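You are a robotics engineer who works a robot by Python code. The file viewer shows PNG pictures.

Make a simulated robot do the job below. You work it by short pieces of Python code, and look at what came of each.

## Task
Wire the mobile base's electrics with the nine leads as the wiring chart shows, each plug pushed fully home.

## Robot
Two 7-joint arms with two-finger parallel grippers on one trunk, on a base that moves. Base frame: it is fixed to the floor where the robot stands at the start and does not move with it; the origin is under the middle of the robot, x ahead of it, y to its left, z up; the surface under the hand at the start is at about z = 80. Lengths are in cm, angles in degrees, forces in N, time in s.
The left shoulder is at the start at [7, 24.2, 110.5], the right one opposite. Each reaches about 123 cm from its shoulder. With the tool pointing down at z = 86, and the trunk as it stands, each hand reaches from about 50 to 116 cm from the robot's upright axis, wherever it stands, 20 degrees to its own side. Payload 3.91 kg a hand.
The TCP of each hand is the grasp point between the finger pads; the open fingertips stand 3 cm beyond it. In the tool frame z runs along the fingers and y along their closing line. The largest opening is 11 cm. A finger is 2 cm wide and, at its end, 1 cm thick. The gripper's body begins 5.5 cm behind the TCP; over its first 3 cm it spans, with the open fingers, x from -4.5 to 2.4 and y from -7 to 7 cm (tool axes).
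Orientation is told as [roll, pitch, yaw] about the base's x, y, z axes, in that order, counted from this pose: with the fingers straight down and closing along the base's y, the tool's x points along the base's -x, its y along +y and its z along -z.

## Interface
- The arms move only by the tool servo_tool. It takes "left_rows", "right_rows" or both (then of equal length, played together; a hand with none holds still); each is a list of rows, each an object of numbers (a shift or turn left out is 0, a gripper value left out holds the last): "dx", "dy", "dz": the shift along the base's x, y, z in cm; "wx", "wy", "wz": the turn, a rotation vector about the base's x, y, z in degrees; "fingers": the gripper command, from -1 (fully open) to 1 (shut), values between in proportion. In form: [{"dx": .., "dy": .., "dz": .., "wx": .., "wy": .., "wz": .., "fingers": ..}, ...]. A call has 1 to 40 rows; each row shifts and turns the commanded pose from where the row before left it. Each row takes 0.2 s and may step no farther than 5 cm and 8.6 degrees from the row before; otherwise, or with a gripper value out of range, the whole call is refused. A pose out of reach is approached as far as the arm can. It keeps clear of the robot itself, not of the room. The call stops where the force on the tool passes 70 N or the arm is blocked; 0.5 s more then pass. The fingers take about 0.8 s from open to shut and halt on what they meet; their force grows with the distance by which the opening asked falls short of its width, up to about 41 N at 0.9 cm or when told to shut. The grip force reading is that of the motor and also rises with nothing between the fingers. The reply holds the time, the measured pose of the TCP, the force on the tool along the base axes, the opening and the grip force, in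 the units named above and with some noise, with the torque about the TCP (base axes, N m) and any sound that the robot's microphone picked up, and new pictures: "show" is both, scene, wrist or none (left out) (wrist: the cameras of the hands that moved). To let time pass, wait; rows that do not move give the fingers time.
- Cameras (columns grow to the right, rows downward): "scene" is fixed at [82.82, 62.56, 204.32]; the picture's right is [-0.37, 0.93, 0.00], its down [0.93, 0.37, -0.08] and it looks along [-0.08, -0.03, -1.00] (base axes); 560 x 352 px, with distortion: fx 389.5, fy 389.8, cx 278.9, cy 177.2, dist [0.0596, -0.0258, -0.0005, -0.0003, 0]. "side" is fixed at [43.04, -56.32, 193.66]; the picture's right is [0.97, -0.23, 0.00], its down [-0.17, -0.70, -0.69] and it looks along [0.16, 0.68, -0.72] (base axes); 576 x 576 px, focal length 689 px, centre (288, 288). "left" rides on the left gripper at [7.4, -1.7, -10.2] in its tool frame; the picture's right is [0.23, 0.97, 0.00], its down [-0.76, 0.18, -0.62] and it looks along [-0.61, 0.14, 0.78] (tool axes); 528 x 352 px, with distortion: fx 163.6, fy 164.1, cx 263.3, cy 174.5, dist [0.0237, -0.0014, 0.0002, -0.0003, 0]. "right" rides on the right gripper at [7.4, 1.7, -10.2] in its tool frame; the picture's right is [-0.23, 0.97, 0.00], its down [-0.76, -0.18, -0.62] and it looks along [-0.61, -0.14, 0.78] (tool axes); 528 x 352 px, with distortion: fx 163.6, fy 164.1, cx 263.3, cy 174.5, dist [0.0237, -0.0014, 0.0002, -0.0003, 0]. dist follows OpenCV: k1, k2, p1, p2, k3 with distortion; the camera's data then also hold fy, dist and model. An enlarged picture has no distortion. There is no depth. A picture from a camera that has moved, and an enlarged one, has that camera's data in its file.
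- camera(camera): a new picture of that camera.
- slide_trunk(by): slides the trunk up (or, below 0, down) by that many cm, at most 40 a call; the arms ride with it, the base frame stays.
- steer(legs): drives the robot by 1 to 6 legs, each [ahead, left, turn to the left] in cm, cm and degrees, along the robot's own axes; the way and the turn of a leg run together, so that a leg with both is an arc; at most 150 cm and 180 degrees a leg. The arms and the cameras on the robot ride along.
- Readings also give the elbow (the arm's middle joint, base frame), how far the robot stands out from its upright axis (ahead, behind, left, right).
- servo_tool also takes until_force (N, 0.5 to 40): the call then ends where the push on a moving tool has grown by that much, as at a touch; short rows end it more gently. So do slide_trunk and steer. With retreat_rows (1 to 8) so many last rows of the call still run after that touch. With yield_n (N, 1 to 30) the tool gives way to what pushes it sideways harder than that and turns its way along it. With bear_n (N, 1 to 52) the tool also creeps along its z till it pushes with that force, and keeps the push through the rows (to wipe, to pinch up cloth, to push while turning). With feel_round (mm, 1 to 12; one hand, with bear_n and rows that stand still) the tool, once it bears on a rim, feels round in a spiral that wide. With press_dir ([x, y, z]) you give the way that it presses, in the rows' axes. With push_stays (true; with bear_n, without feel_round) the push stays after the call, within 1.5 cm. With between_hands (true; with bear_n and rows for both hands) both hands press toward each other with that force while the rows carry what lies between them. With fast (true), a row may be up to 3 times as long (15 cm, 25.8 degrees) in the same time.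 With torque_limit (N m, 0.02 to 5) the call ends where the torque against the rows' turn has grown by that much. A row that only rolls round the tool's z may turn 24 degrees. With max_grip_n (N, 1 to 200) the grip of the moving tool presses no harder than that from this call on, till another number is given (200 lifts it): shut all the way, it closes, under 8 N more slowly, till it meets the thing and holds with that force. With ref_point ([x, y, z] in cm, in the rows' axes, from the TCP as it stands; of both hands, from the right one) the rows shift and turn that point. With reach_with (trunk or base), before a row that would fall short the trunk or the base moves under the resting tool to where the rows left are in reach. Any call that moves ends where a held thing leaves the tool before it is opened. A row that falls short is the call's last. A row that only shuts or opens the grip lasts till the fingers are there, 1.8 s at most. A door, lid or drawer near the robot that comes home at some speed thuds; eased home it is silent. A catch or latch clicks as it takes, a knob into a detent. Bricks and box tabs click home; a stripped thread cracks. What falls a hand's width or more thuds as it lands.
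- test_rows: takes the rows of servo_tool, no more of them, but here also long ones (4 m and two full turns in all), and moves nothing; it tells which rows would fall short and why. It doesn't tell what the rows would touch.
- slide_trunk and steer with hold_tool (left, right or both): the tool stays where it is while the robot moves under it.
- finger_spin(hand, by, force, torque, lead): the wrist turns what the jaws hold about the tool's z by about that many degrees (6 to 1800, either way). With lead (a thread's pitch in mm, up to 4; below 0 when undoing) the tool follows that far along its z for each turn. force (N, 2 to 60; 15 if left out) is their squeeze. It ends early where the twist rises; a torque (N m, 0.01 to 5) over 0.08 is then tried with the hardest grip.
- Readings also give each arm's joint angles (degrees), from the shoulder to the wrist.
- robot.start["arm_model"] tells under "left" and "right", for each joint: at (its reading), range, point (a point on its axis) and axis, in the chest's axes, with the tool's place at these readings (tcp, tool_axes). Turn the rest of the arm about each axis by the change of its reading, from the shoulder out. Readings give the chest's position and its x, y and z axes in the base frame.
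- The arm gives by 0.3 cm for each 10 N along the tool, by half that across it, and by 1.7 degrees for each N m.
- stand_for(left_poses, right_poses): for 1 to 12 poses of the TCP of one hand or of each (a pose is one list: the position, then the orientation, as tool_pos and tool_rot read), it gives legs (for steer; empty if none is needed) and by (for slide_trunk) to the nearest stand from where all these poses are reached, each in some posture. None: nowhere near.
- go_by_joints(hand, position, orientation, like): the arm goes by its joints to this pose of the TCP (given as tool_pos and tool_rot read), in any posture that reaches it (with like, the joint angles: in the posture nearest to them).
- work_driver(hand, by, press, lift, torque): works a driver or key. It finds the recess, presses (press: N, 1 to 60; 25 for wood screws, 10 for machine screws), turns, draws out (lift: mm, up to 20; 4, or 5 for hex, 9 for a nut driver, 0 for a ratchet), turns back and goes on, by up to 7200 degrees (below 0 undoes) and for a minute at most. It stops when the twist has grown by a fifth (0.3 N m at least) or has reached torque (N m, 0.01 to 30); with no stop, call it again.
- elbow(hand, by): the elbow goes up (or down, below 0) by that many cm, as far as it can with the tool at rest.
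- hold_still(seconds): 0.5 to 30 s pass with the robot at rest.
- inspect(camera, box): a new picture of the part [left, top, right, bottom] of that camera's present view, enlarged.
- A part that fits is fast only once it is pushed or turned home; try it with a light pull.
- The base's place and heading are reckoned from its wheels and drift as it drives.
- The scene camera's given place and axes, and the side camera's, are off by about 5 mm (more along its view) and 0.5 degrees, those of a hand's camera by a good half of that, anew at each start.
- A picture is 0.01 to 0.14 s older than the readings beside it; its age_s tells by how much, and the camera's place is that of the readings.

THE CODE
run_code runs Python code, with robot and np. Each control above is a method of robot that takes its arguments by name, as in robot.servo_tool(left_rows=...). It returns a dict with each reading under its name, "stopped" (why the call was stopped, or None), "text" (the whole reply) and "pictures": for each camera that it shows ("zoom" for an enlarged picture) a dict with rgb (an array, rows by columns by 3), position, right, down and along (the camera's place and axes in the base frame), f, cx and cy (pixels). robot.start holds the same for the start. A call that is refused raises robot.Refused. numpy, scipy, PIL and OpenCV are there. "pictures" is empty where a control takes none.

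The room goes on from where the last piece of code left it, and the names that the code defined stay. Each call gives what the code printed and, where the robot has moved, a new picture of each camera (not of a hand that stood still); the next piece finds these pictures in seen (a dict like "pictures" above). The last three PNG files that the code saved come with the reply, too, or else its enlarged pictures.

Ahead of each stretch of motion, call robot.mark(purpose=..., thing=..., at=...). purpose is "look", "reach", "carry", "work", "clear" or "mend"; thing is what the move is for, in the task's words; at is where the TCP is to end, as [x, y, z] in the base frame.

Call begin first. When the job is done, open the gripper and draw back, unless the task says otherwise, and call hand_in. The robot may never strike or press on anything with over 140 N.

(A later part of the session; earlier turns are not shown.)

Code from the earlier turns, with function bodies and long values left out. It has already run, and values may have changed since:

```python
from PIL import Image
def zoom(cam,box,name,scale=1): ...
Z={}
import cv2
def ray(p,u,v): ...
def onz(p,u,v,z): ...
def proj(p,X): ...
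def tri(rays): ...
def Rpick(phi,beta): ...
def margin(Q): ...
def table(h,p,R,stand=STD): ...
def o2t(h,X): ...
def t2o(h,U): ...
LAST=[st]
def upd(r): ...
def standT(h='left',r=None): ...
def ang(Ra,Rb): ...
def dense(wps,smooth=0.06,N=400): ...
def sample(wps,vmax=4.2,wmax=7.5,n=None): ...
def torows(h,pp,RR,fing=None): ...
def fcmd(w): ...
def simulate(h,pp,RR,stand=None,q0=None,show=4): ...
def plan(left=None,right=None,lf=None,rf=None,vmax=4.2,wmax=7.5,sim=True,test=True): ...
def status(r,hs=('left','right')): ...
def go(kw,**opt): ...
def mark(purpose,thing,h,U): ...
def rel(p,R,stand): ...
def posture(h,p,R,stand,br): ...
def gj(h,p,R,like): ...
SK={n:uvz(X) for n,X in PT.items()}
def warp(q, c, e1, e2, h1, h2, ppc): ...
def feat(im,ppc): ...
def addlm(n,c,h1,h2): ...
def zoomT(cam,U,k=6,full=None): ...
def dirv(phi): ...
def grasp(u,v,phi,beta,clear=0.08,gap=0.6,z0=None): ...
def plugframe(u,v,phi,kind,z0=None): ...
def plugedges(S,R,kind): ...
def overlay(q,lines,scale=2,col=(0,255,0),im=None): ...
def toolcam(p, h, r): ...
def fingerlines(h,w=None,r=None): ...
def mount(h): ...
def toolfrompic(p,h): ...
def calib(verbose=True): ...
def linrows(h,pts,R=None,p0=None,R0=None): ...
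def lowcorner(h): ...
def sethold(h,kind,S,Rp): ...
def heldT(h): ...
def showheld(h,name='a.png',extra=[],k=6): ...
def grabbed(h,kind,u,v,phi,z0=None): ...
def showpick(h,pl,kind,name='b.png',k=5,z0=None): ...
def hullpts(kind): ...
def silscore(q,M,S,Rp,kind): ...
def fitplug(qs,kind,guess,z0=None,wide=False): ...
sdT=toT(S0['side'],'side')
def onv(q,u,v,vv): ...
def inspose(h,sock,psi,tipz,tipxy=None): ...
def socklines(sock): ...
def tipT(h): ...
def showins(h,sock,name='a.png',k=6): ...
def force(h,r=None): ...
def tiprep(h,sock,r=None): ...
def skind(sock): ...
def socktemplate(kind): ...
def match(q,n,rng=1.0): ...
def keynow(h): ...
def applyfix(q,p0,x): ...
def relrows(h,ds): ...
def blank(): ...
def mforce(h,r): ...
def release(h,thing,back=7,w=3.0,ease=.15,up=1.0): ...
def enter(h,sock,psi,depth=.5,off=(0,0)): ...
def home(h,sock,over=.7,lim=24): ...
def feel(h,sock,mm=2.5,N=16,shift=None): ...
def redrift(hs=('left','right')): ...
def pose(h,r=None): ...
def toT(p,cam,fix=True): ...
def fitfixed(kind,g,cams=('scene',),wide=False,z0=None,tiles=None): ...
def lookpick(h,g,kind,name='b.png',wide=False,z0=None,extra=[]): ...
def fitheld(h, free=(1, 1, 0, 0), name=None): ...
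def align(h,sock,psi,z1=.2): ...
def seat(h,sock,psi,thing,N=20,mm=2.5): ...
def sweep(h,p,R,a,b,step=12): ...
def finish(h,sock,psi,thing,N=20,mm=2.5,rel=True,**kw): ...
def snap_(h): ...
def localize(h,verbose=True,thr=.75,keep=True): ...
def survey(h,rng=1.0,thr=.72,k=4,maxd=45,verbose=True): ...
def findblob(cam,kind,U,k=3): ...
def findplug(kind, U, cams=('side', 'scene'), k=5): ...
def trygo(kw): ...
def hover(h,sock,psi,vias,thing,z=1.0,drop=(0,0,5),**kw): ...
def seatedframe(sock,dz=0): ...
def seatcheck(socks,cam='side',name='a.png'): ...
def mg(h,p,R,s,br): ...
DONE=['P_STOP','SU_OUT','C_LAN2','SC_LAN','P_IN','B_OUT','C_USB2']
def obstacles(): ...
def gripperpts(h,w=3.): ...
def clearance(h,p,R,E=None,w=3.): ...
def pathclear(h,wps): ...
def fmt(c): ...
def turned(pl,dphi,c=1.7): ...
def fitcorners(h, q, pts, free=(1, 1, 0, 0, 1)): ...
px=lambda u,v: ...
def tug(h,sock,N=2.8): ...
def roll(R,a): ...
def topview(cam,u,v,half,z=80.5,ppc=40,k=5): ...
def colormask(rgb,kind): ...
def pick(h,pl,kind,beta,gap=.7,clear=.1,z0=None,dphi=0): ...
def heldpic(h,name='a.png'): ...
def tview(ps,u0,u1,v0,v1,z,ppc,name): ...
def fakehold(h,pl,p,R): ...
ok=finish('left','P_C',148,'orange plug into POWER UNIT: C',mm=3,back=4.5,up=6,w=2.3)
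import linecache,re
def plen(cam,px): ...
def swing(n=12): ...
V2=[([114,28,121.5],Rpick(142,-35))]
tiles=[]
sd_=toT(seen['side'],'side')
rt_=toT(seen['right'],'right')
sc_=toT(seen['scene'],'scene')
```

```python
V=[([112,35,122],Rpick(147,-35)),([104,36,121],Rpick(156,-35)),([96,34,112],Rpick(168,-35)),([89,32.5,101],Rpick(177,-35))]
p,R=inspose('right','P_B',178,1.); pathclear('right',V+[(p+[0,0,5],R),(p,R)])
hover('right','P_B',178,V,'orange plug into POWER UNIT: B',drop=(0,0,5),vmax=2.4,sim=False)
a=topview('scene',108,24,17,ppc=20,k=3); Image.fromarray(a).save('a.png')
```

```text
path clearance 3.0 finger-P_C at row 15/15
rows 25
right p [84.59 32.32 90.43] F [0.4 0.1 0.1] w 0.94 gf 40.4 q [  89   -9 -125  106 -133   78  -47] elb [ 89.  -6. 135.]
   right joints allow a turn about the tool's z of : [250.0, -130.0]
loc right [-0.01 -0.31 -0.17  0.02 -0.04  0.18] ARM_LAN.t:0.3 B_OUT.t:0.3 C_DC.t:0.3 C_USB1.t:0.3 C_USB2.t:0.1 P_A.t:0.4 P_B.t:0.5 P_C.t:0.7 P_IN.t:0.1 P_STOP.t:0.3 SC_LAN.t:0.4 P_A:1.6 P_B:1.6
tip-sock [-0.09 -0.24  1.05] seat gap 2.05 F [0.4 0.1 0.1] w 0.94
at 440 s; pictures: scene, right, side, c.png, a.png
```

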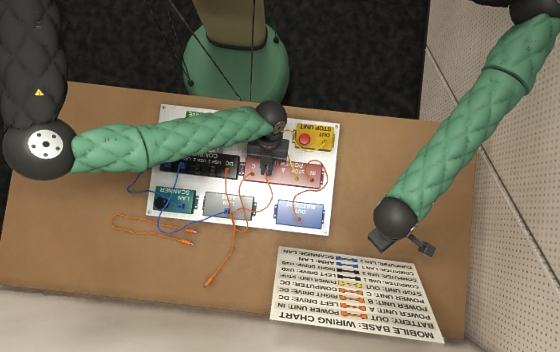

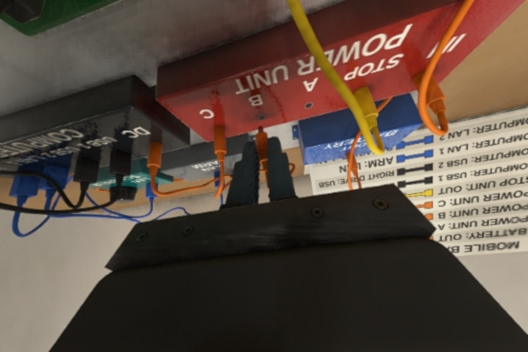

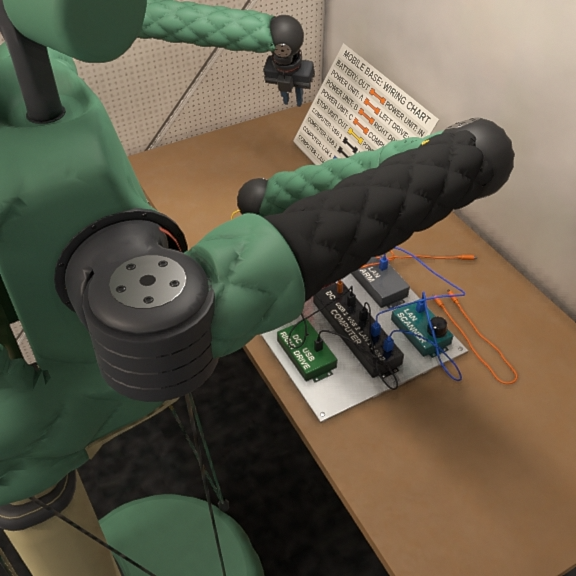

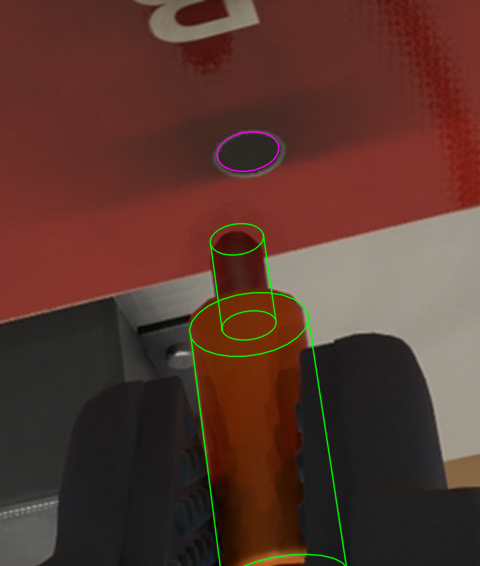

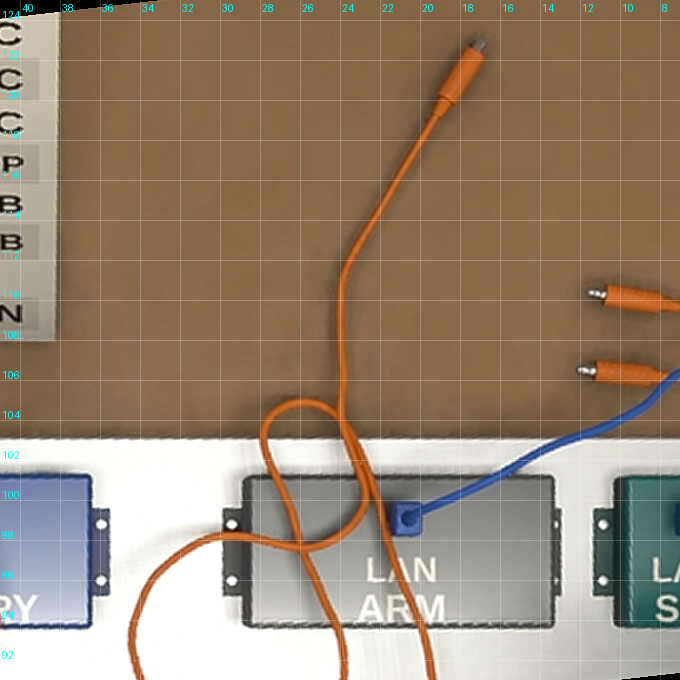

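```python
ok=finish('right','P_B',178,'orange plug into POWER UNIT: B',mm=3,back=5,up=6,w=2.3); print(ok)
if ok: DONE.append('P_B')
```

```text
tip-sock [-0.03  0.07  0.16] seat gap 1.16 F [-0.9  0.7 -0.5] w 0.94
tip-sock [ 0.06  0.03 -0.95] seat gap 0.05 F [-1.7 -0.3  3.4] w 0.94
Traceback (most recent call last):
  File "code134", line 1, in <module>
    ok=finish('right','P_B',178,'orange plug into POWER UNIT: B',mm=3,back=5,up=6,w=2.3); print(ok)
  File "code59", line 4, in finish
    r,gap=seat(h,sock,psi,thing,N,mm)
          ~~~~^^^^^^^^^^^^^^^^^^^^^^^
  File "code54", line 10, in seat
    r=feel(h,sock,mm,N,shift=(-e[0],-e[1],0) if np.hypot(*e[:2])>.09 else None)
  File "code43", line 3, in feel
    r=upd(robot.servo_tool(**{h+'_rows':[dict(dx=0,dy=0,dz=0)]*3},bear_n=N,feel_round=mm,press_dir=[0,0,-1])); localize(h,False); tiprep(h,sock); extra(r); return r
                                                                                                                                                  ~~~~~^^^
TypeError: 'list' object is not callable
at 445 s; pictures: scene, right, side, 1461_zoom.png, 1462_zoom.png, 1463_zoom.png
```

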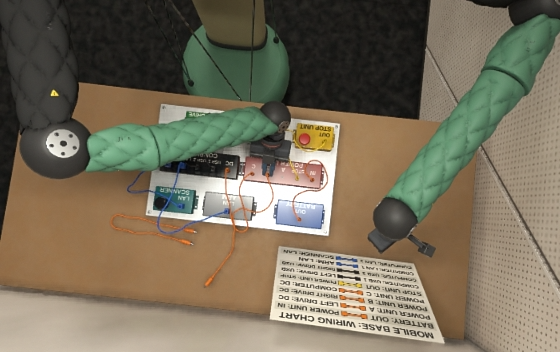

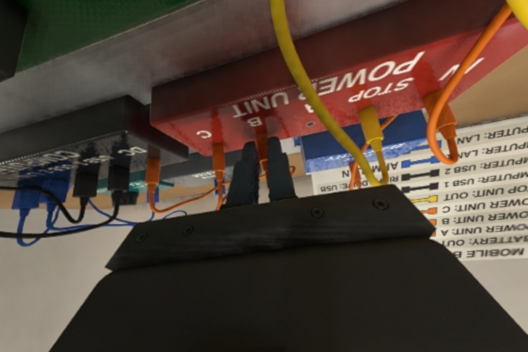

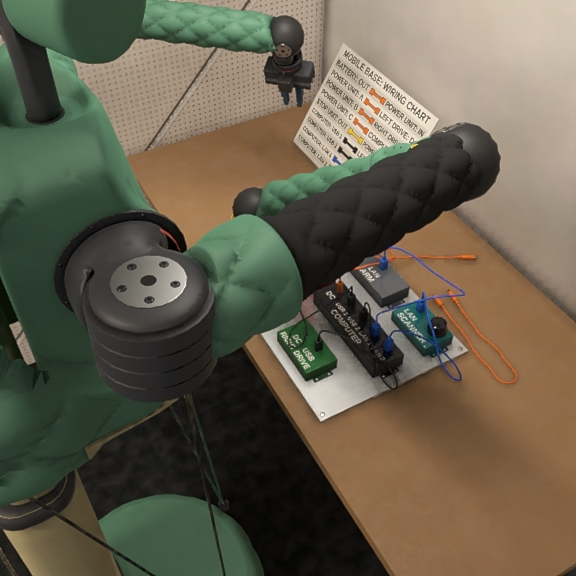

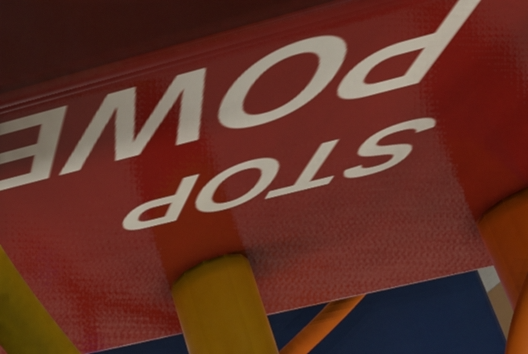

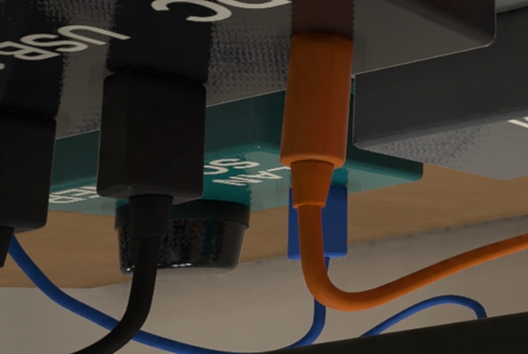

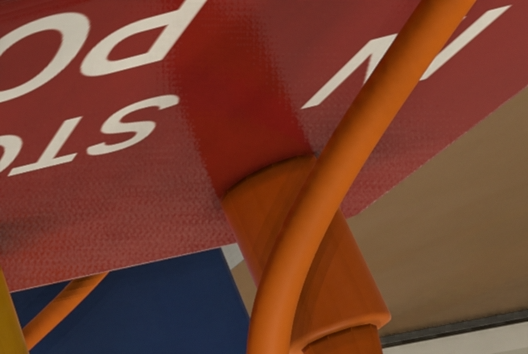

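```python
import ast
defs={}
for n in range(1,140):
    src=''.join(linecache.getlines('code%d'%n))
    if not src: continue
    try: t_=ast.parse(src)
    except Exception: continue
    for nd in t_.body:
        if isinstance(nd,ast.FunctionDef): defs[nd.name]=ast.get_source_segment(src,nd)
bad=[k for k in defs if not callable(globals().get(k))]; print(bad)
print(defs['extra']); exec(defs['extra'])
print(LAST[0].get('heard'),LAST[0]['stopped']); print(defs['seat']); blank()
```

```text
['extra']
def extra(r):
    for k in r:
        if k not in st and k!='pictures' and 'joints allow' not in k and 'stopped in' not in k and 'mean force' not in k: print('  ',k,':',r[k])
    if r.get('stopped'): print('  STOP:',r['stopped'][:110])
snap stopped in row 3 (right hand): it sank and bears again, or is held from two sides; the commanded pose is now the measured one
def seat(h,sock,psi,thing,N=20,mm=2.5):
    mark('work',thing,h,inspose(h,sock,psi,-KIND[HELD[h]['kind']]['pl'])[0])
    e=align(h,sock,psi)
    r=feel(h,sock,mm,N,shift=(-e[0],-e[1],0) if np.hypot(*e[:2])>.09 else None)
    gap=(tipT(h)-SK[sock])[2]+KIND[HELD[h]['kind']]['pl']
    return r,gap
at 445 s; pictures: z.png
```

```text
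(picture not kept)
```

```python
ok,dz=tug('right','P_B'); tiprep('right','P_B')
if ok and dz<.09:
    release('right','orange plug',ease=.08,back=5,up=6,w=2.3); DONE.append('P_B')
plB=findplug('o',(121,18),cams=('scene',))
a=topview('scene',108,2,19,ppc=18,k=3); Image.fromarray(a).save('a.png')
```

```text
tug: stopped in row 7 (right hand): t F0 [-1.7 -0.3  3.4] F [-1.7  0.9 -1.6] rose 0.05 None
tip-sock [ 0.05  0.03 -0.91] seat gap 0.09 F [-1.7  0.9 -1.6] w 0.94
right p [81.54 32.87 98.3 ] F [0.9 0.2 0.3] w 2.28 gf 0.0 q [  91   -8 -118  112 -131   88  -47] elb [ 89.  -7. 137.]
   right joints allow a turn about the tool's z of : [250.0, -140.0]
found (122.29, 17.31, 327.9)
at 449 s; pictures: scene, right, side, b.png, a.png
```

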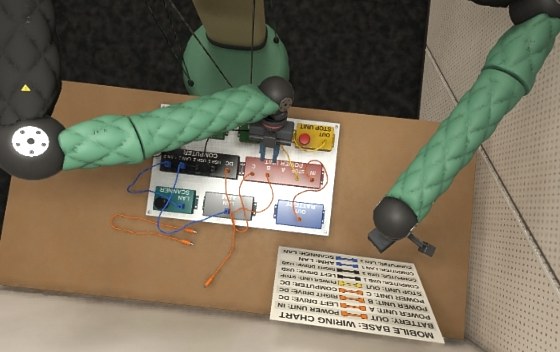

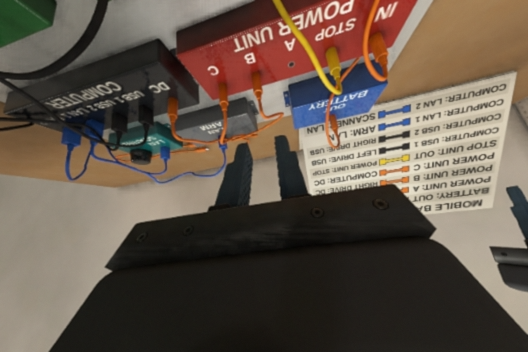

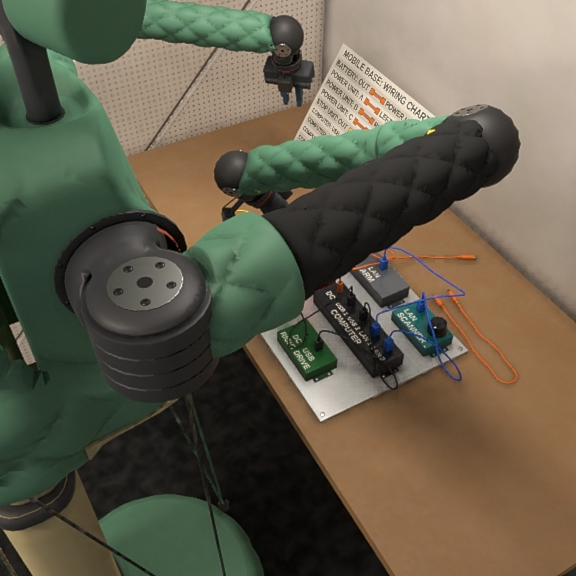

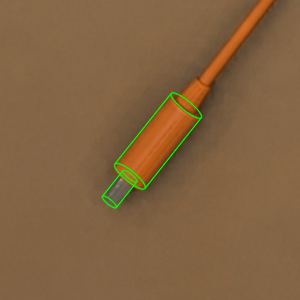

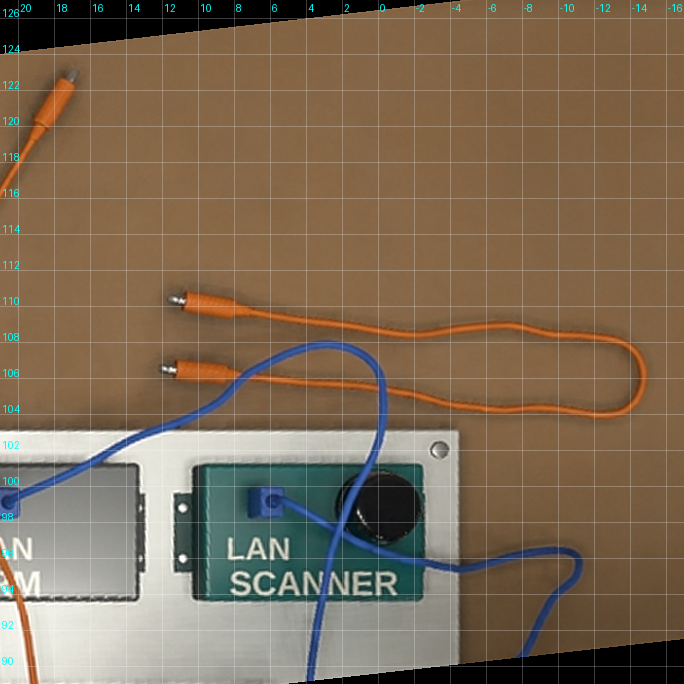

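```python
for dp in (0,15):
    pL,RL=grasp(*turned(plB,dp),55,gap=.65); print(dp,pL.round(1),table('left',pL,RL,standT()).split('|')[1]); q0,E,m=posture('left',pL,RL,standT(),0); print(fmt(clearance('left',pL,RL,E,2.8)))
pL,RL=grasp(*plB,55,gap=.65)
wl=[((104,42,107),Rpick(10,35)),((117,21,96),RL),(pL+[0,0,3.5],RL)]
wr=[((90,12,106),Rpick(145,-10)),((105,-14,102),Rpick(95,35))]
pathclear('left',wl); pathclear('right',wr)
kw=plan(left=wl,right=wr,lf=fcmd(2.8),rf=fcmd(3.0))
# least distance between the hands on the way
def handdist(kw):
    P={h:pose(h) for h in('left','right')}; out=[]
    W={h:[P[h]]+[(np.array(a,float),b) for a,b in w] for h,w in(('left',wl),('right',wr))}; n=len(kw['left_rows'])
    S={h:sample(W[h],4.2,7.5,n) for h in W}
    for i in range(n+1):
        A={h:np.array([S[h][0][i]-t*S[h][1][i][:,2] for t in(0,10,19)]) for h in S}
        out.append(np.linalg.norm(A['left'][:,None]-A['right'][None],axis=2).min())
    return np.round(out)
print(handdist(kw)); blank()
```

```text
0 [119.2  19.3  82.6]  m 52 sw  92 [59..132 n19] [  61   37  -94   83   15  -20 -118] 
lump-table 2.9, body-table 3.8, forearm-ARM 5.0, ball-ARM_LAN 5.0
15 [119.   18.8  82.6]  m 58 sw  84 [56..132 n20] [  55   35  -87   86    6  -36 -106] 
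forearm-ARM_LAN 2.2, ball-ARM_LAN 2.2, lump-table 2.9, body-table 3.8
path clearance 6.4 lump-table at row 18/18
path clearance 11.5 finger-P_B at row 1/17
  left 0 [  56   76  -66  107   60  -78 -102] elb [ 50  83 130] m37 
  left 4 [  56   70  -66  116   50  -78 -106] elb [ 55  81 127] m28 
  left 8 [  55   60  -67  118   38  -71 -118] elb [ 62  76 122] m26 
  left 12 [  57   51  -74  107   34  -45 -133] elb [ 68  71 118] m36 
  left 16 [  54   40  -79   90   30  -28 -140] elb [ 72  63 113] m32 
  left 18 [  53   38  -79   86   28  -26 -139] elb [ 72  62 111] m32 
  right 0 [  89   -7 -117  110 -132   89  -50] elb [ 89  -7 135] m15 
  right 4 [  87    9 -107  116 -120   90  -50] elb [ 90 -22 134] m25 
  right 8 [  84   28  -98  115 -103   86  -51] elb [ 85 -39 132] m28 
  right 12 [ 82  43 -95 109 -89  74 -54] elb [ 78 -51 131] m34 
  right 16 [ 76  52 -92 101 -75  60 -58] elb [ 71 -58 129] m42 
  right 18 [ 74  53 -91  99 -71  57 -59] elb [ 70 -58 128] m44 
rows 18
test: every row is in reach
[38. 37. 35. 32. 29. 28. 27. 27. 28. 30. 32. 33. 33. 34. 34. 36. 38. 39.
 39.]
at 449 s; pictures: scene, side, z.png
```

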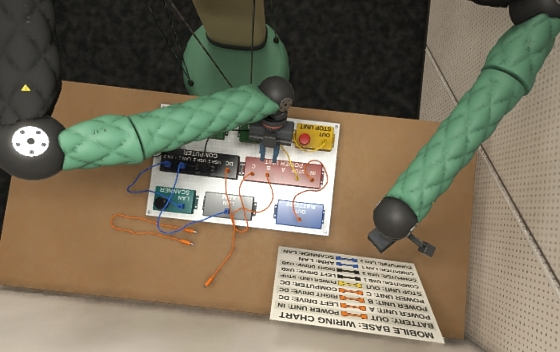

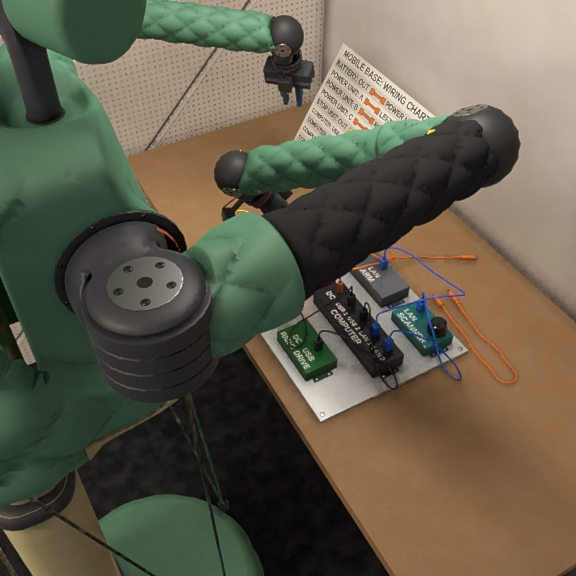

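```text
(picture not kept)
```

```python
mark('reach','second plug of the orange lead for RIGHT DRIVE: DC','left',pL+[0,0,3.5])
r=trygo(kw)
plB2=lookpick('left',plB,'o','b.png')
Z['s']=zoom('side',[255,255,375,375],'a.png',1.3); Z['c']=zoom('scene',[170,100,290,176],'c.png',1.5)
```

```text
left p [119.18  19.13  86.19] F [-0.1  0.9 -0.7] w 2.8 gf 0.1 q [  51   39  -76   89   28  -27 -140] elb [ 71.  62. 110.]
right p [105.2  -13.97 101.83] F [-0.4  0.7 -0.3] w 2.95 gf 0.0 q [ 75  54 -92 101 -72  56 -59] elb [ 70. -59. 129.]
   left joints allow a turn about the tool's z of : [140.0, -230.0]
   right joints allow a turn about the tool's z of : [260.0, -110.0]
plug (122.34, 17.47, 328.0) was (122.29, 17.31, 327.9)
at 454 s; pictures: scene, right, left, side, b.png, a.png, c.png
```

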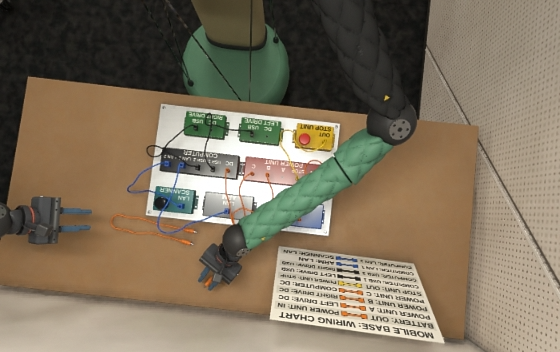

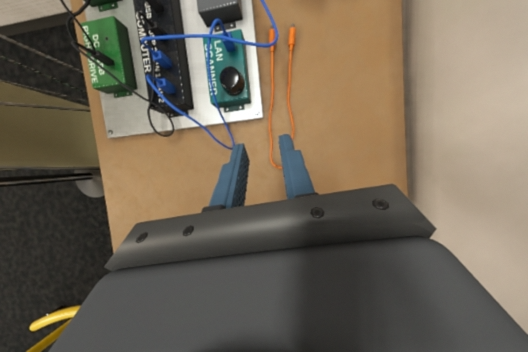

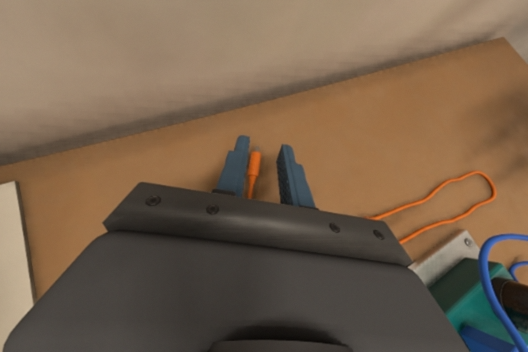

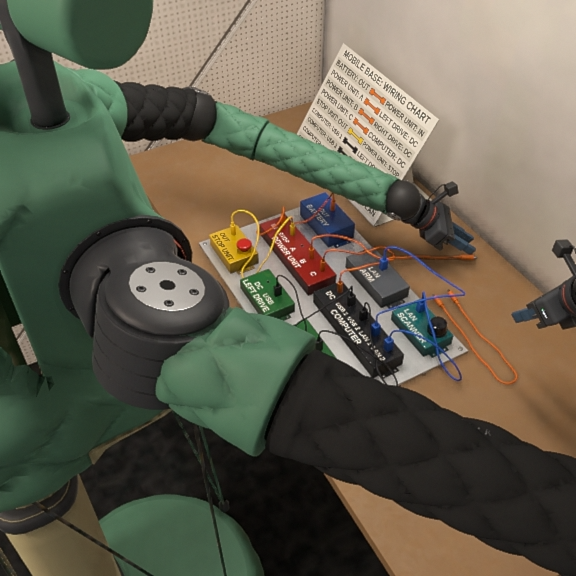

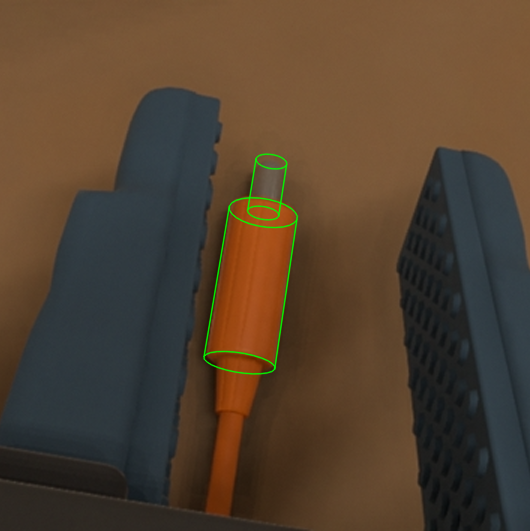

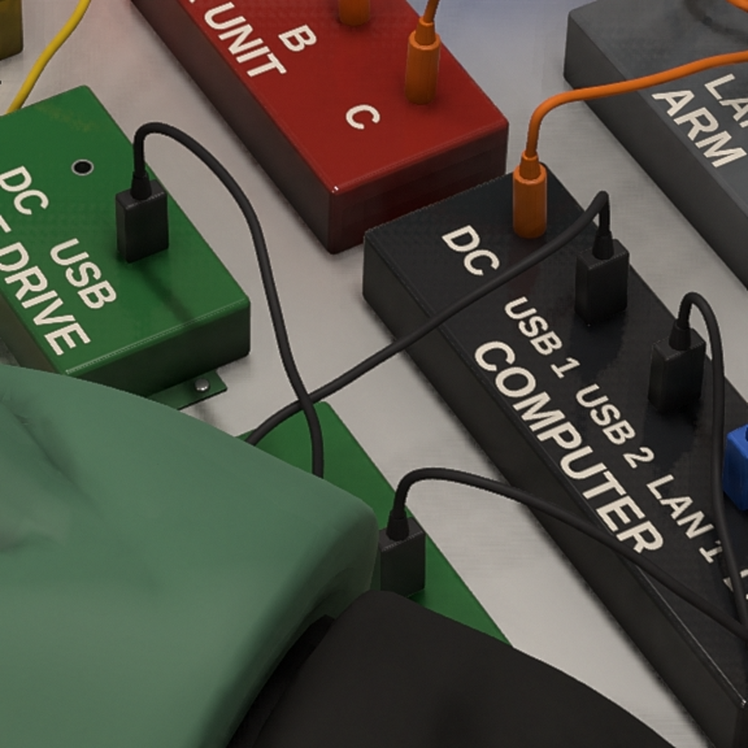

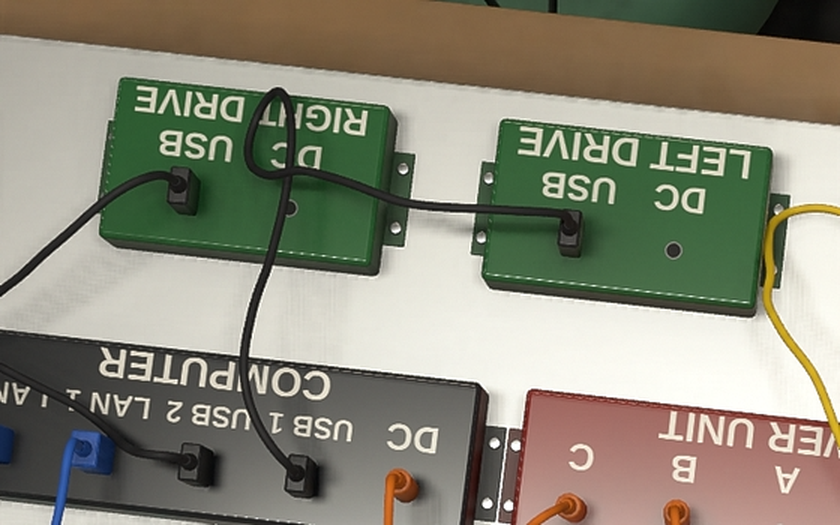

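```python
print(type(Z['c']), Z['c'].keys() if isinstance(Z['c'],dict) else '')
qc=toT(Z['c'],'scene')
pc=np.array([(298,472),(265,445),(246,390),(244,345),(255,295),(275,245),(286,200),(291,150),(288,108),(278,92),(262,105),(250,135),(252,165),(270,174),(300,171),(340,181),(390,198),(440,207),(500,210),(565,214)])/1.5
psd=np.array([(510,248),(470,285),(400,335),(330,378),(280,410),(258,455),(268,488),(295,493),(320,470),(327,420),(315,370),(300,320),(280,250),(245,212),(215,205)])/4.032+225
def dens_(P,n=300):
    s=np.r_[0,np.cumsum(np.linalg.norm(np.diff(P,axis=0),axis=1))]; t=np.linspace(0,s[-1],n); return np.stack([np.interp(t,s,P[:,i]) for i in range(P.shape[1])],1)
ds_=dens_(psd); zs=np.arange(84,93,.05)
for x,y in pc:
    P=np.array([onz(qc,x,y,z) for z in zs]); px=proj(sdT,P); d=np.linalg.norm(px[:,None]-ds_[None],axis=2); dm=d.min(1)
    loc=[i for i in range(1,len(zs)-1) if dm[i]<dm[i-1] and dm[i]<=dm[i+1] and dm[i]<1.5]
    print([(P[i].round(1).tolist(),int(d[i].argmin())) for i in loc])
blank()
```

```text
<class 'dict'> dict_keys(['position', 'right', 'down', 'along', 'f', 'cx', 'cy', 'age_s', 'rgb'])
[([86.8, 16.2, 89.3], 0)]
[([85.9, 15.0, 90.8], 0)]
[([83.8, 14.0, 91.2], 13)]
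[([81.8, 13.6, 90.9], 28)]
[([79.5, 13.6, 89.9], 48)]
[([77.1, 13.9, 88.7], 70)]
[([74.2, 13.1, 84.0], 185), ([74.2, 13.1, 84.2], 186), ([74.2, 13.2, 84.3], 187), ([74.3, 13.2, 84.5], 188), ([74.3, 13.2, 84.6], 189), ([74.3, 13.3, 84.8], 190), ([74.4, 13.3, 84.9], 191), ([74.4, 13.3, 85.1], 192), ([74.4, 13.4, 85.2], 193), ([74.4, 13.4, 85.4], 194), ([74.9, 14.0, 88.0], 88)]
[([72.6, 13.8, 87.5], 107), ([73.4, 14.6, 91.4], 231), ([73.4, 14.6, 91.6], 232), ([73.5, 14.7, 91.7], 233)]
[([70.1, 12.8, 84.6], 141), ([70.1, 12.8, 84.7], 140), ([70.4, 13.1, 86.0], 130), ([70.5, 13.1, 86.2], 129), ([70.5, 13.2, 86.3], 128), ([70.5, 13.2, 86.4], 127)]
[([69.7, 12.5, 85.8], 137), ([69.8, 12.6, 86.0], 136), ([69.8, 12.6, 86.1], 135), ([69.8, 12.6, 86.2], 134), ([69.8, 12.6, 86.4], 133), ([69.9, 12.7, 86.5], 132)]
[([70.1, 11.6, 84.4], 151), ([71.1, 12.6, 88.9], 114)]
[([71.4, 11.1, 84.2], 163), ([72.6, 12.4, 89.7], 100), ([72.9, 12.8, 91.2], 218), ([72.9, 12.8, 91.4], 219), ([73.0, 12.8, 91.5], 220)]
[([72.8, 11.5, 84.4], 174), ([72.9, 11.5, 84.6], 175), ([72.9, 11.5, 84.7], 176), ([72.9, 11.6, 84.9], 177), ([73.0, 11.6, 85.0], 178), ([73.0, 11.6, 85.2], 179), ([73.0, 11.7, 85.3], 180), ([73.0, 11.7, 85.4], 181), ([73.1, 11.7, 85.6], 182), ([73.1, 11.8, 85.7], 183), ([73.1, 11.8, 85.9], 184), ([73.2, 11.8, 86.0], 185), ([73.2, 11.9, 86.2], 186), ([73.2, 11.9, 86.3], 187), ([73.2, 11.9, 86.4], 188), ([73.3, 12.0, 86.6], 189), ([73.3, 12.0, 86.7], 190), ([73.3, 12.0, 86.9], 191), ([73.4, 12.1, 87.0], 192), ([73.4, 12.1, 87.1], 193), ([73.4, 12.1, 87.3], 194), ([73.4, 12.1, 87.4], 195), ([73.5, 12.2, 87.6], 196), ([73.9, 12.6, 89.6], 91), ([73.9, 12.7, 89.7], 90)]
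[([73.1, 12.3, 84.1], 177), ([73.1, 12.3, 84.2], 178), ([73.2, 12.3, 84.4], 179), ([73.2, 12.4, 84.5], 180), ([73.2, 12.4, 84.7], 181), ([73.2, 12.4, 84.8], 182), ([73.3, 12.4, 85.0], 183), ([73.3, 12.5, 85.1], 184), ([73.3, 12.5, 85.2], 185), ([73.4, 12.5, 85.4], 186), ([73.4, 12.6, 85.5], 187), ([73.4, 12.6, 85.7], 188), ([73.4, 12.6, 85.8], 189), ([73.5, 12.7, 86.0], 190), ([73.5, 12.7, 86.1], 191), ([73.5, 12.7, 86.2], 192), ([73.5, 12.8, 86.4], 193), ([73.7, 12.9, 87.2], 199), ([73.7, 13.0, 87.3], 200), ([73.8, 13.0, 87.5], 201), ([73.8, 13.0, 87.6], 202), ([74.0, 13.3, 88.7], 93), ([74.0, 13.3, 88.8], 92)]
[([73.4, 14.2, 87.2], 102), ([73.9, 14.7, 89.4], 221), ([73.9, 14.7, 89.5], 222), ([73.9, 14.7, 89.6], 223), ([73.9, 14.8, 89.8], 224), ([74.0, 14.8, 89.9], 225)]
[([73.3, 15.6, 85.0], 110), ([74.3, 16.6, 90.3], 238), ([74.3, 16.7, 90.4], 239), ([74.3, 16.7, 90.6], 240)]
[([74.9, 19.0, 90.9], 256), ([74.9, 19.0, 91.1], 257), ([74.9, 19.0, 91.2], 258)]
[([75.1, 21.2, 91.3], 272), ([75.1, 21.2, 91.4], 273)]
[([74.9, 23.7, 91.2], 288)]
[([74.5, 26.3, 89.6], 299)]
at 454 s; pictures: z.png
```

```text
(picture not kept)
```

```python
mark('reach','second plug of the orange lead for RIGHT DRIVE: DC','left',grasp(*plB2,55)[0])
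if pick('left',plB2,'o',55,gap=.65):
    fitheld('left'); qh=heldpic('left'); p0,R0=pose('left'); PSI=58
    p,R=inspose('left','RD_DC',PSI,1.); pa,_=inspose('left','RD_DC',PSI,1.3,(3.3,3.8))
    V=[(p0+[-2,1,8],Rpick(-28,50)),([104,20,101],Rpick(0,20)),([89,19,102],Rpick(40,-22)),(pa+[0,0,8],R),(pa,R)]
    pathclear('left',V+[(p,R)]); print(fmt(clearance('left',pa,R,w=1.))); print(fmt(clearance('left',p-[0,0,2.],R,w=2.3)))
    kw=plan(left=V,vmax=3.5,test=True)
```

```text
pre [-0.09  0.08  0.27] [-0.5 -0.6 -0.4] plug moved [-0.08  0.01] 0.0
left p [119.25  19.48  82.68] F [0.2 0.3 0.2] w 1.03 gf 41.0 q [  49   38  -76   86   25  -24 -140] elb [ 71.  61. 109.]
   left joints allow a turn about the tool's z of : [140.0, -230.0]
err [0.03 0.06 0.04] corner [120.85  18.48  80.14]
held fit [0.035 0.02  0.    0.   ]
path clearance 4.7 lump-table at row 1/24
cam-P_B 4.5, cam-P_C 5.0, finger-C 5.1, body-C_DC 5.1
finger-RD 3.1, body-C_USB1 3.6, cam-P_C 4.2, finger-RD_USB 4.3
  left 0 [  49   37  -77   83   27  -24 -142] elb [ 71  60 109] m30 
  left 4 [  55   42  -76   97   33  -44 -137] elb [ 72  64 114] m35 
  left 8 [  62   42  -78  109   46  -78 -118] elb [ 74  65 119] m34 
  left 12 [ 64  42 -78 112  67 -90 -98] elb [ 75  65 120] m25 
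  left 16 [ 63  45 -76 114  87 -88 -79] elb [ 73  67 120] m27 
  left 20 [ 50  54 -72 125  92 -72 -60] elb [ 63  73 116] m18 
  left 24 [ 43  52 -73 120  86 -67 -65] elb [ 61  72 112] m23 
rows 24
test: every row is in reach
at 456 s; pictures: scene, left, side, a.png
```

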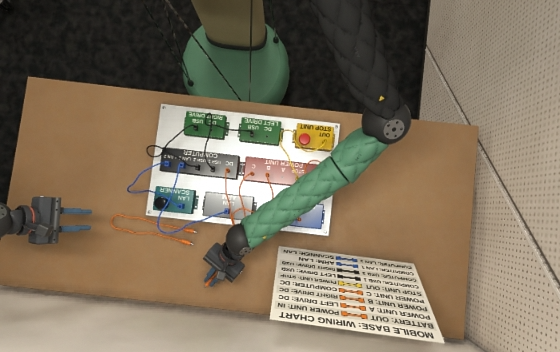

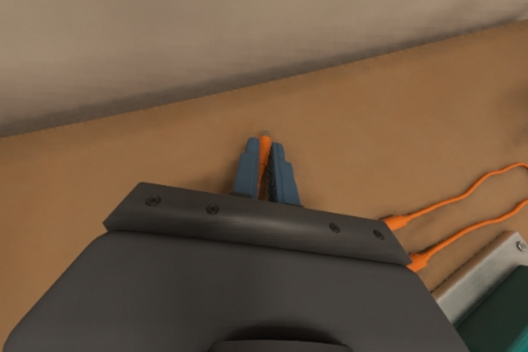

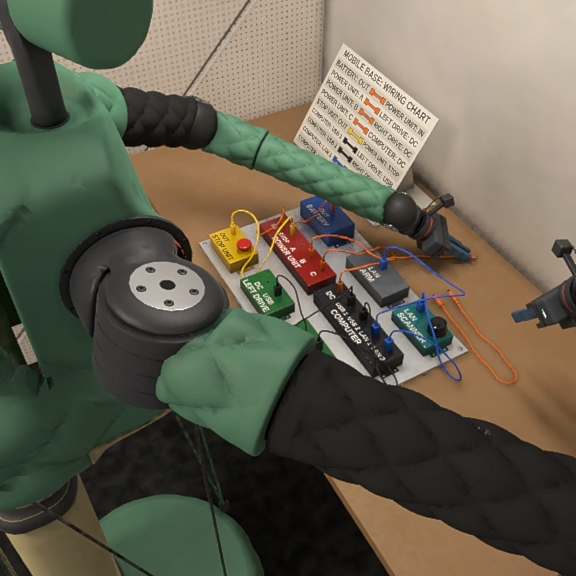

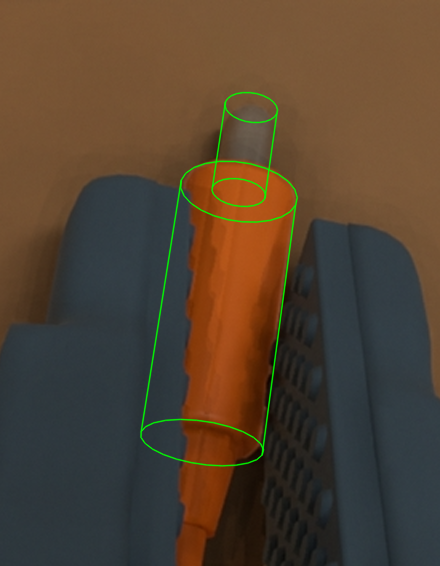

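```python
mark('carry','orange plug into RIGHT DRIVE: DC','left',p)
trygo(plan(left=V[:3]+[(pa+[0,0,7],R)],vmax=3.3,test=False,sim=False))
localize('left'); tiprep('left','RD_DC')
q=toT(zoomT('left',SK['RD_DC']+[1,1,3],2.5),'left'); im=overlay(q,socklines('RD_DC'),scale=1.5,col=(255,0,255))
t_=tipT('left'); im=overlay(q,[np.array([t_,t_-[0,0,7]])],scale=1.5,im=im); Image.fromarray(im).save('a.png')
Z['c']=zoom('scene',[170,100,310,210],'c.png',1.4)
```

```text
rows 22
left p [78.91 18.93 97.02] F [-0.1 -0.2  0. ] w 1.03 gf 41.1 q [ 35  51 -57 126  86 -78 -60] elb [ 58.  71. 109.]
   left joints allow a turn about the tool's z of : [110.0, -230.0]
loc left [-0.03 -0.14  0.   -0.04  0.16 -0.3 ] C_LAN1.t:0.1 C_USB1.t:0.7 C_USB2.t:0.3 RD_DC.t:0.5 SC_LAN.t:0.5 RD_DC:0.2
tip-sock [3.22 3.82 8.46] seat gap 9.46 F [-0.1 -0.2  0. ] w 1.03
at 461 s; pictures: scene, left, side, a.png, c.png
```

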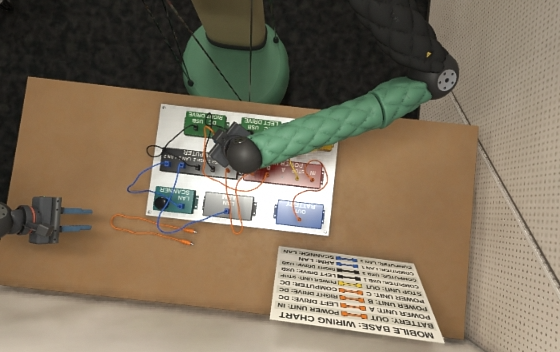

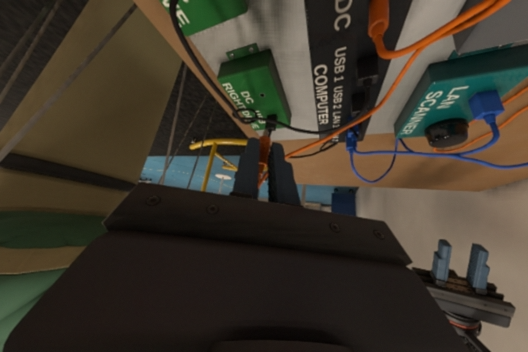

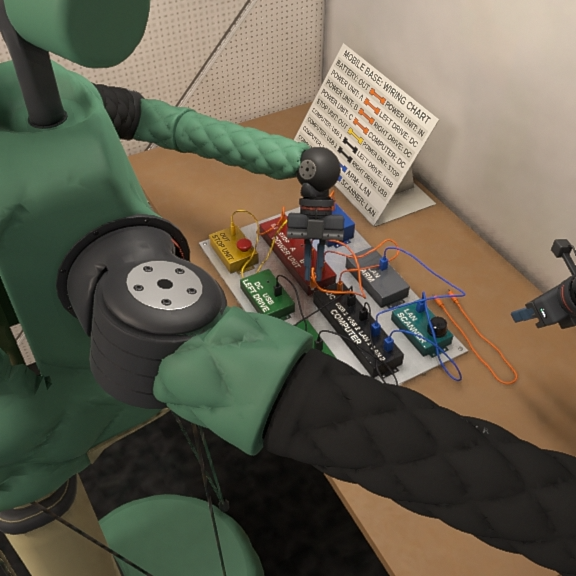

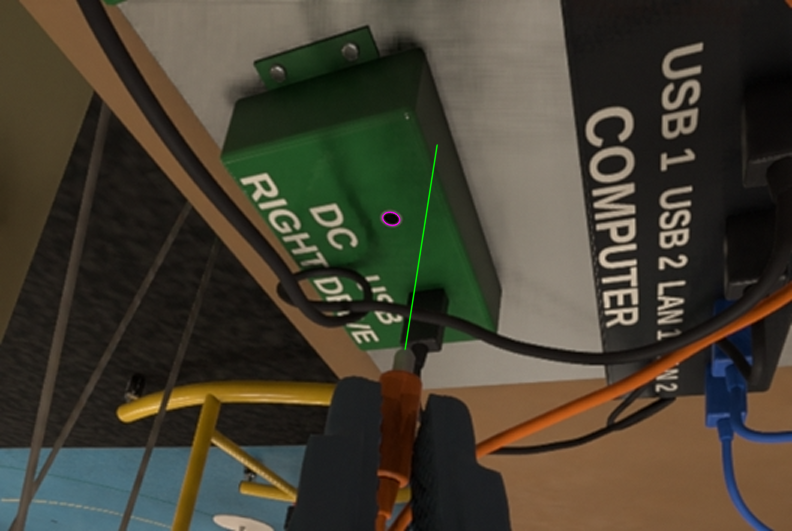

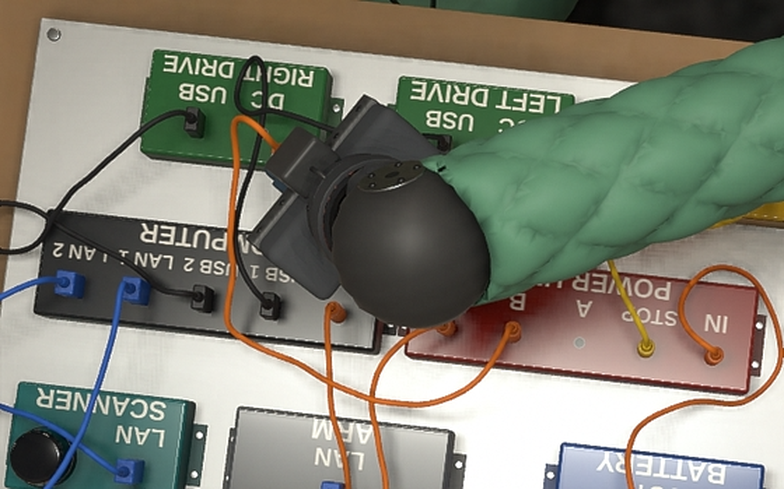

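```python
p,R=inspose('left','RD_DC',PSI,1.0); pa,_=inspose('left','RD_DC',PSI,1.4,(3.0,3.4))
kw=plan(left=[(pa+[.2,.2,1.5],R),(pa,R),(p,R)],vmax=1.0,test=False,sim=False)
r=go(kw,until_force=6)
localize('left'); tiprep('left','RD_DC')
S,Rp=heldT('left'); q=toT(zoomT('left',S+.5*Rp[:,2],3.5),'left')
im=overlay(q,plugedges(S,Rp,'o'),scale=1.6); im=overlay(q,socklines('RD_DC'),scale=1.6,col=(255,0,255),im=im); Image.fromarray(im).save('c.png')
```

```text
rows 14
left p [75.59 15.02 89.44] F [ 0.3  0.4 -0.5] w 1.03 gf 41.5 q [ 30  47 -62 124  77 -74 -60] elb [ 57.  69. 105.]
   left joints allow a turn about the tool's z of : [110.0, -250.0]
loc left [-0.02 -0.15  0.02 -0.05  0.27 -0.1 ] C_LAN1.t:0.5 C_USB1.t:0.2 C_USB2.t:0.2 RD_DC.t:0.5 RD_DC:0.2
tip-sock [ 0.05 -0.07  0.95] seat gap 1.95 F [ 0.3  0.4 -0.5] w 1.03
at 466 s; pictures: scene, left, side, c.png
```

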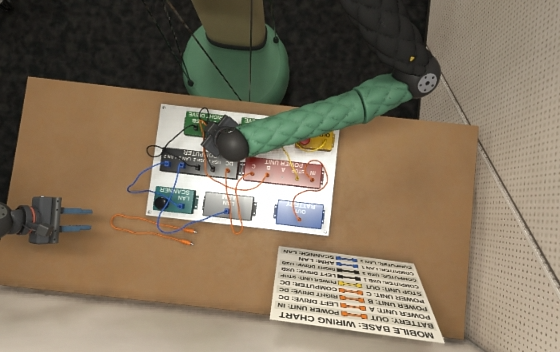

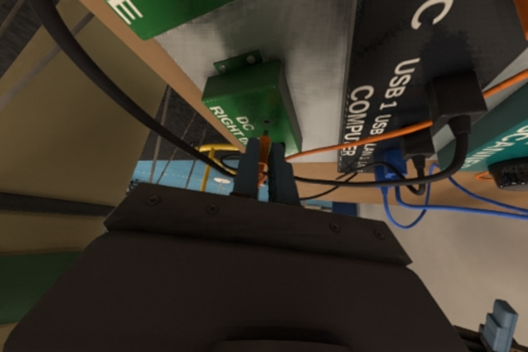

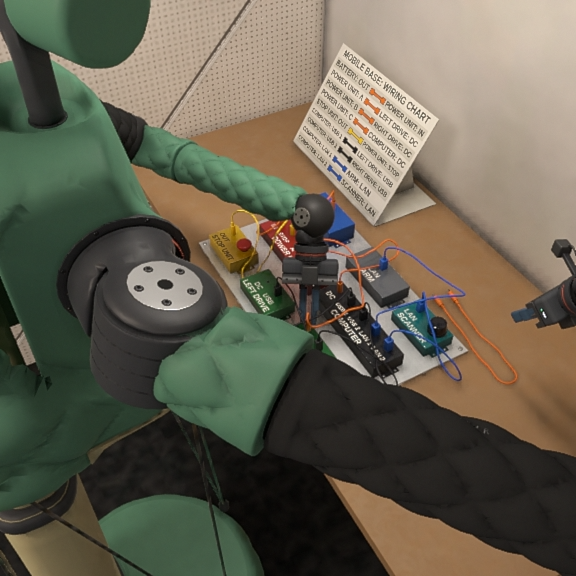

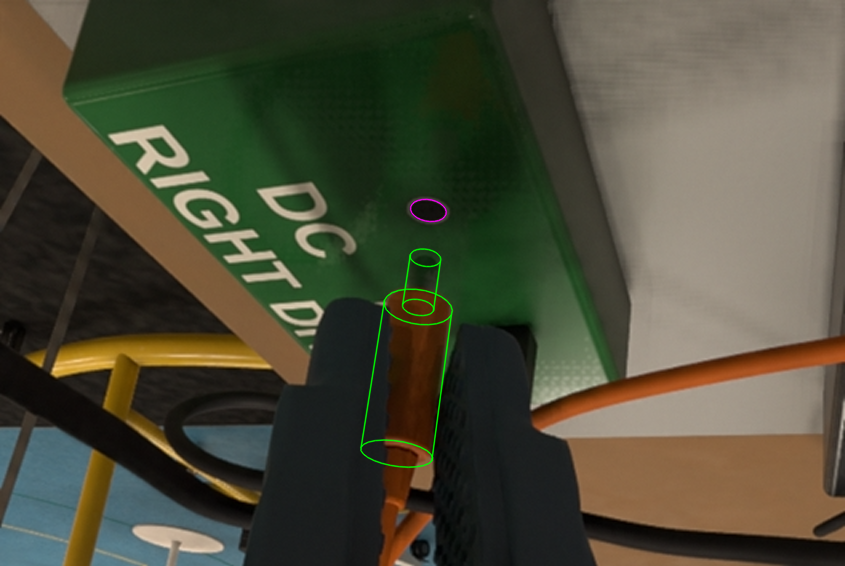

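```python
ok=finish('left','RD_DC',PSI,'orange plug into RIGHT DRIVE: DC',mm=3,back=7,up=4,w=2.3); print(ok)
if ok: DONE.append('RD_DC')
```

```text
tip-sock [-0.   -0.04  0.22] seat gap 1.22 F [0.4 1.2 0.2] w 1.03
tip-sock [-0.03 -0.06 -0.95] seat gap 0.05 F [ 0.1 -0.9  0.6] w 1.03
   the left tool went since the first touch : [0.08, 0.14, -0.77]
   heard : snap
  STOP: stopped in row 3 (left hand): it sank and bears again, or is held from two sides; the commanded pose is now th
tug: stopped in row 4 (left hand): th F0 [ 0.1 -0.9  0.6] F [ 0.5 -0.9 -1.3] rose -0.00 None
tip-sock [-0.03 -0.06 -0.95] seat gap 0.05 F [ 0.5 -0.9 -1.3] w 1.03
left p [77.95 18.94 96.81] F [ 0.1  0.4 -0.4] w 2.31 gf 0.1 q [ 33  52 -56 127  88 -76 -62] elb [ 58.  72. 109.]
   left joints allow a turn about the tool's z of : [110.0, -230.0]
True
at 474 s; pictures: scene, left, side, a.png
```

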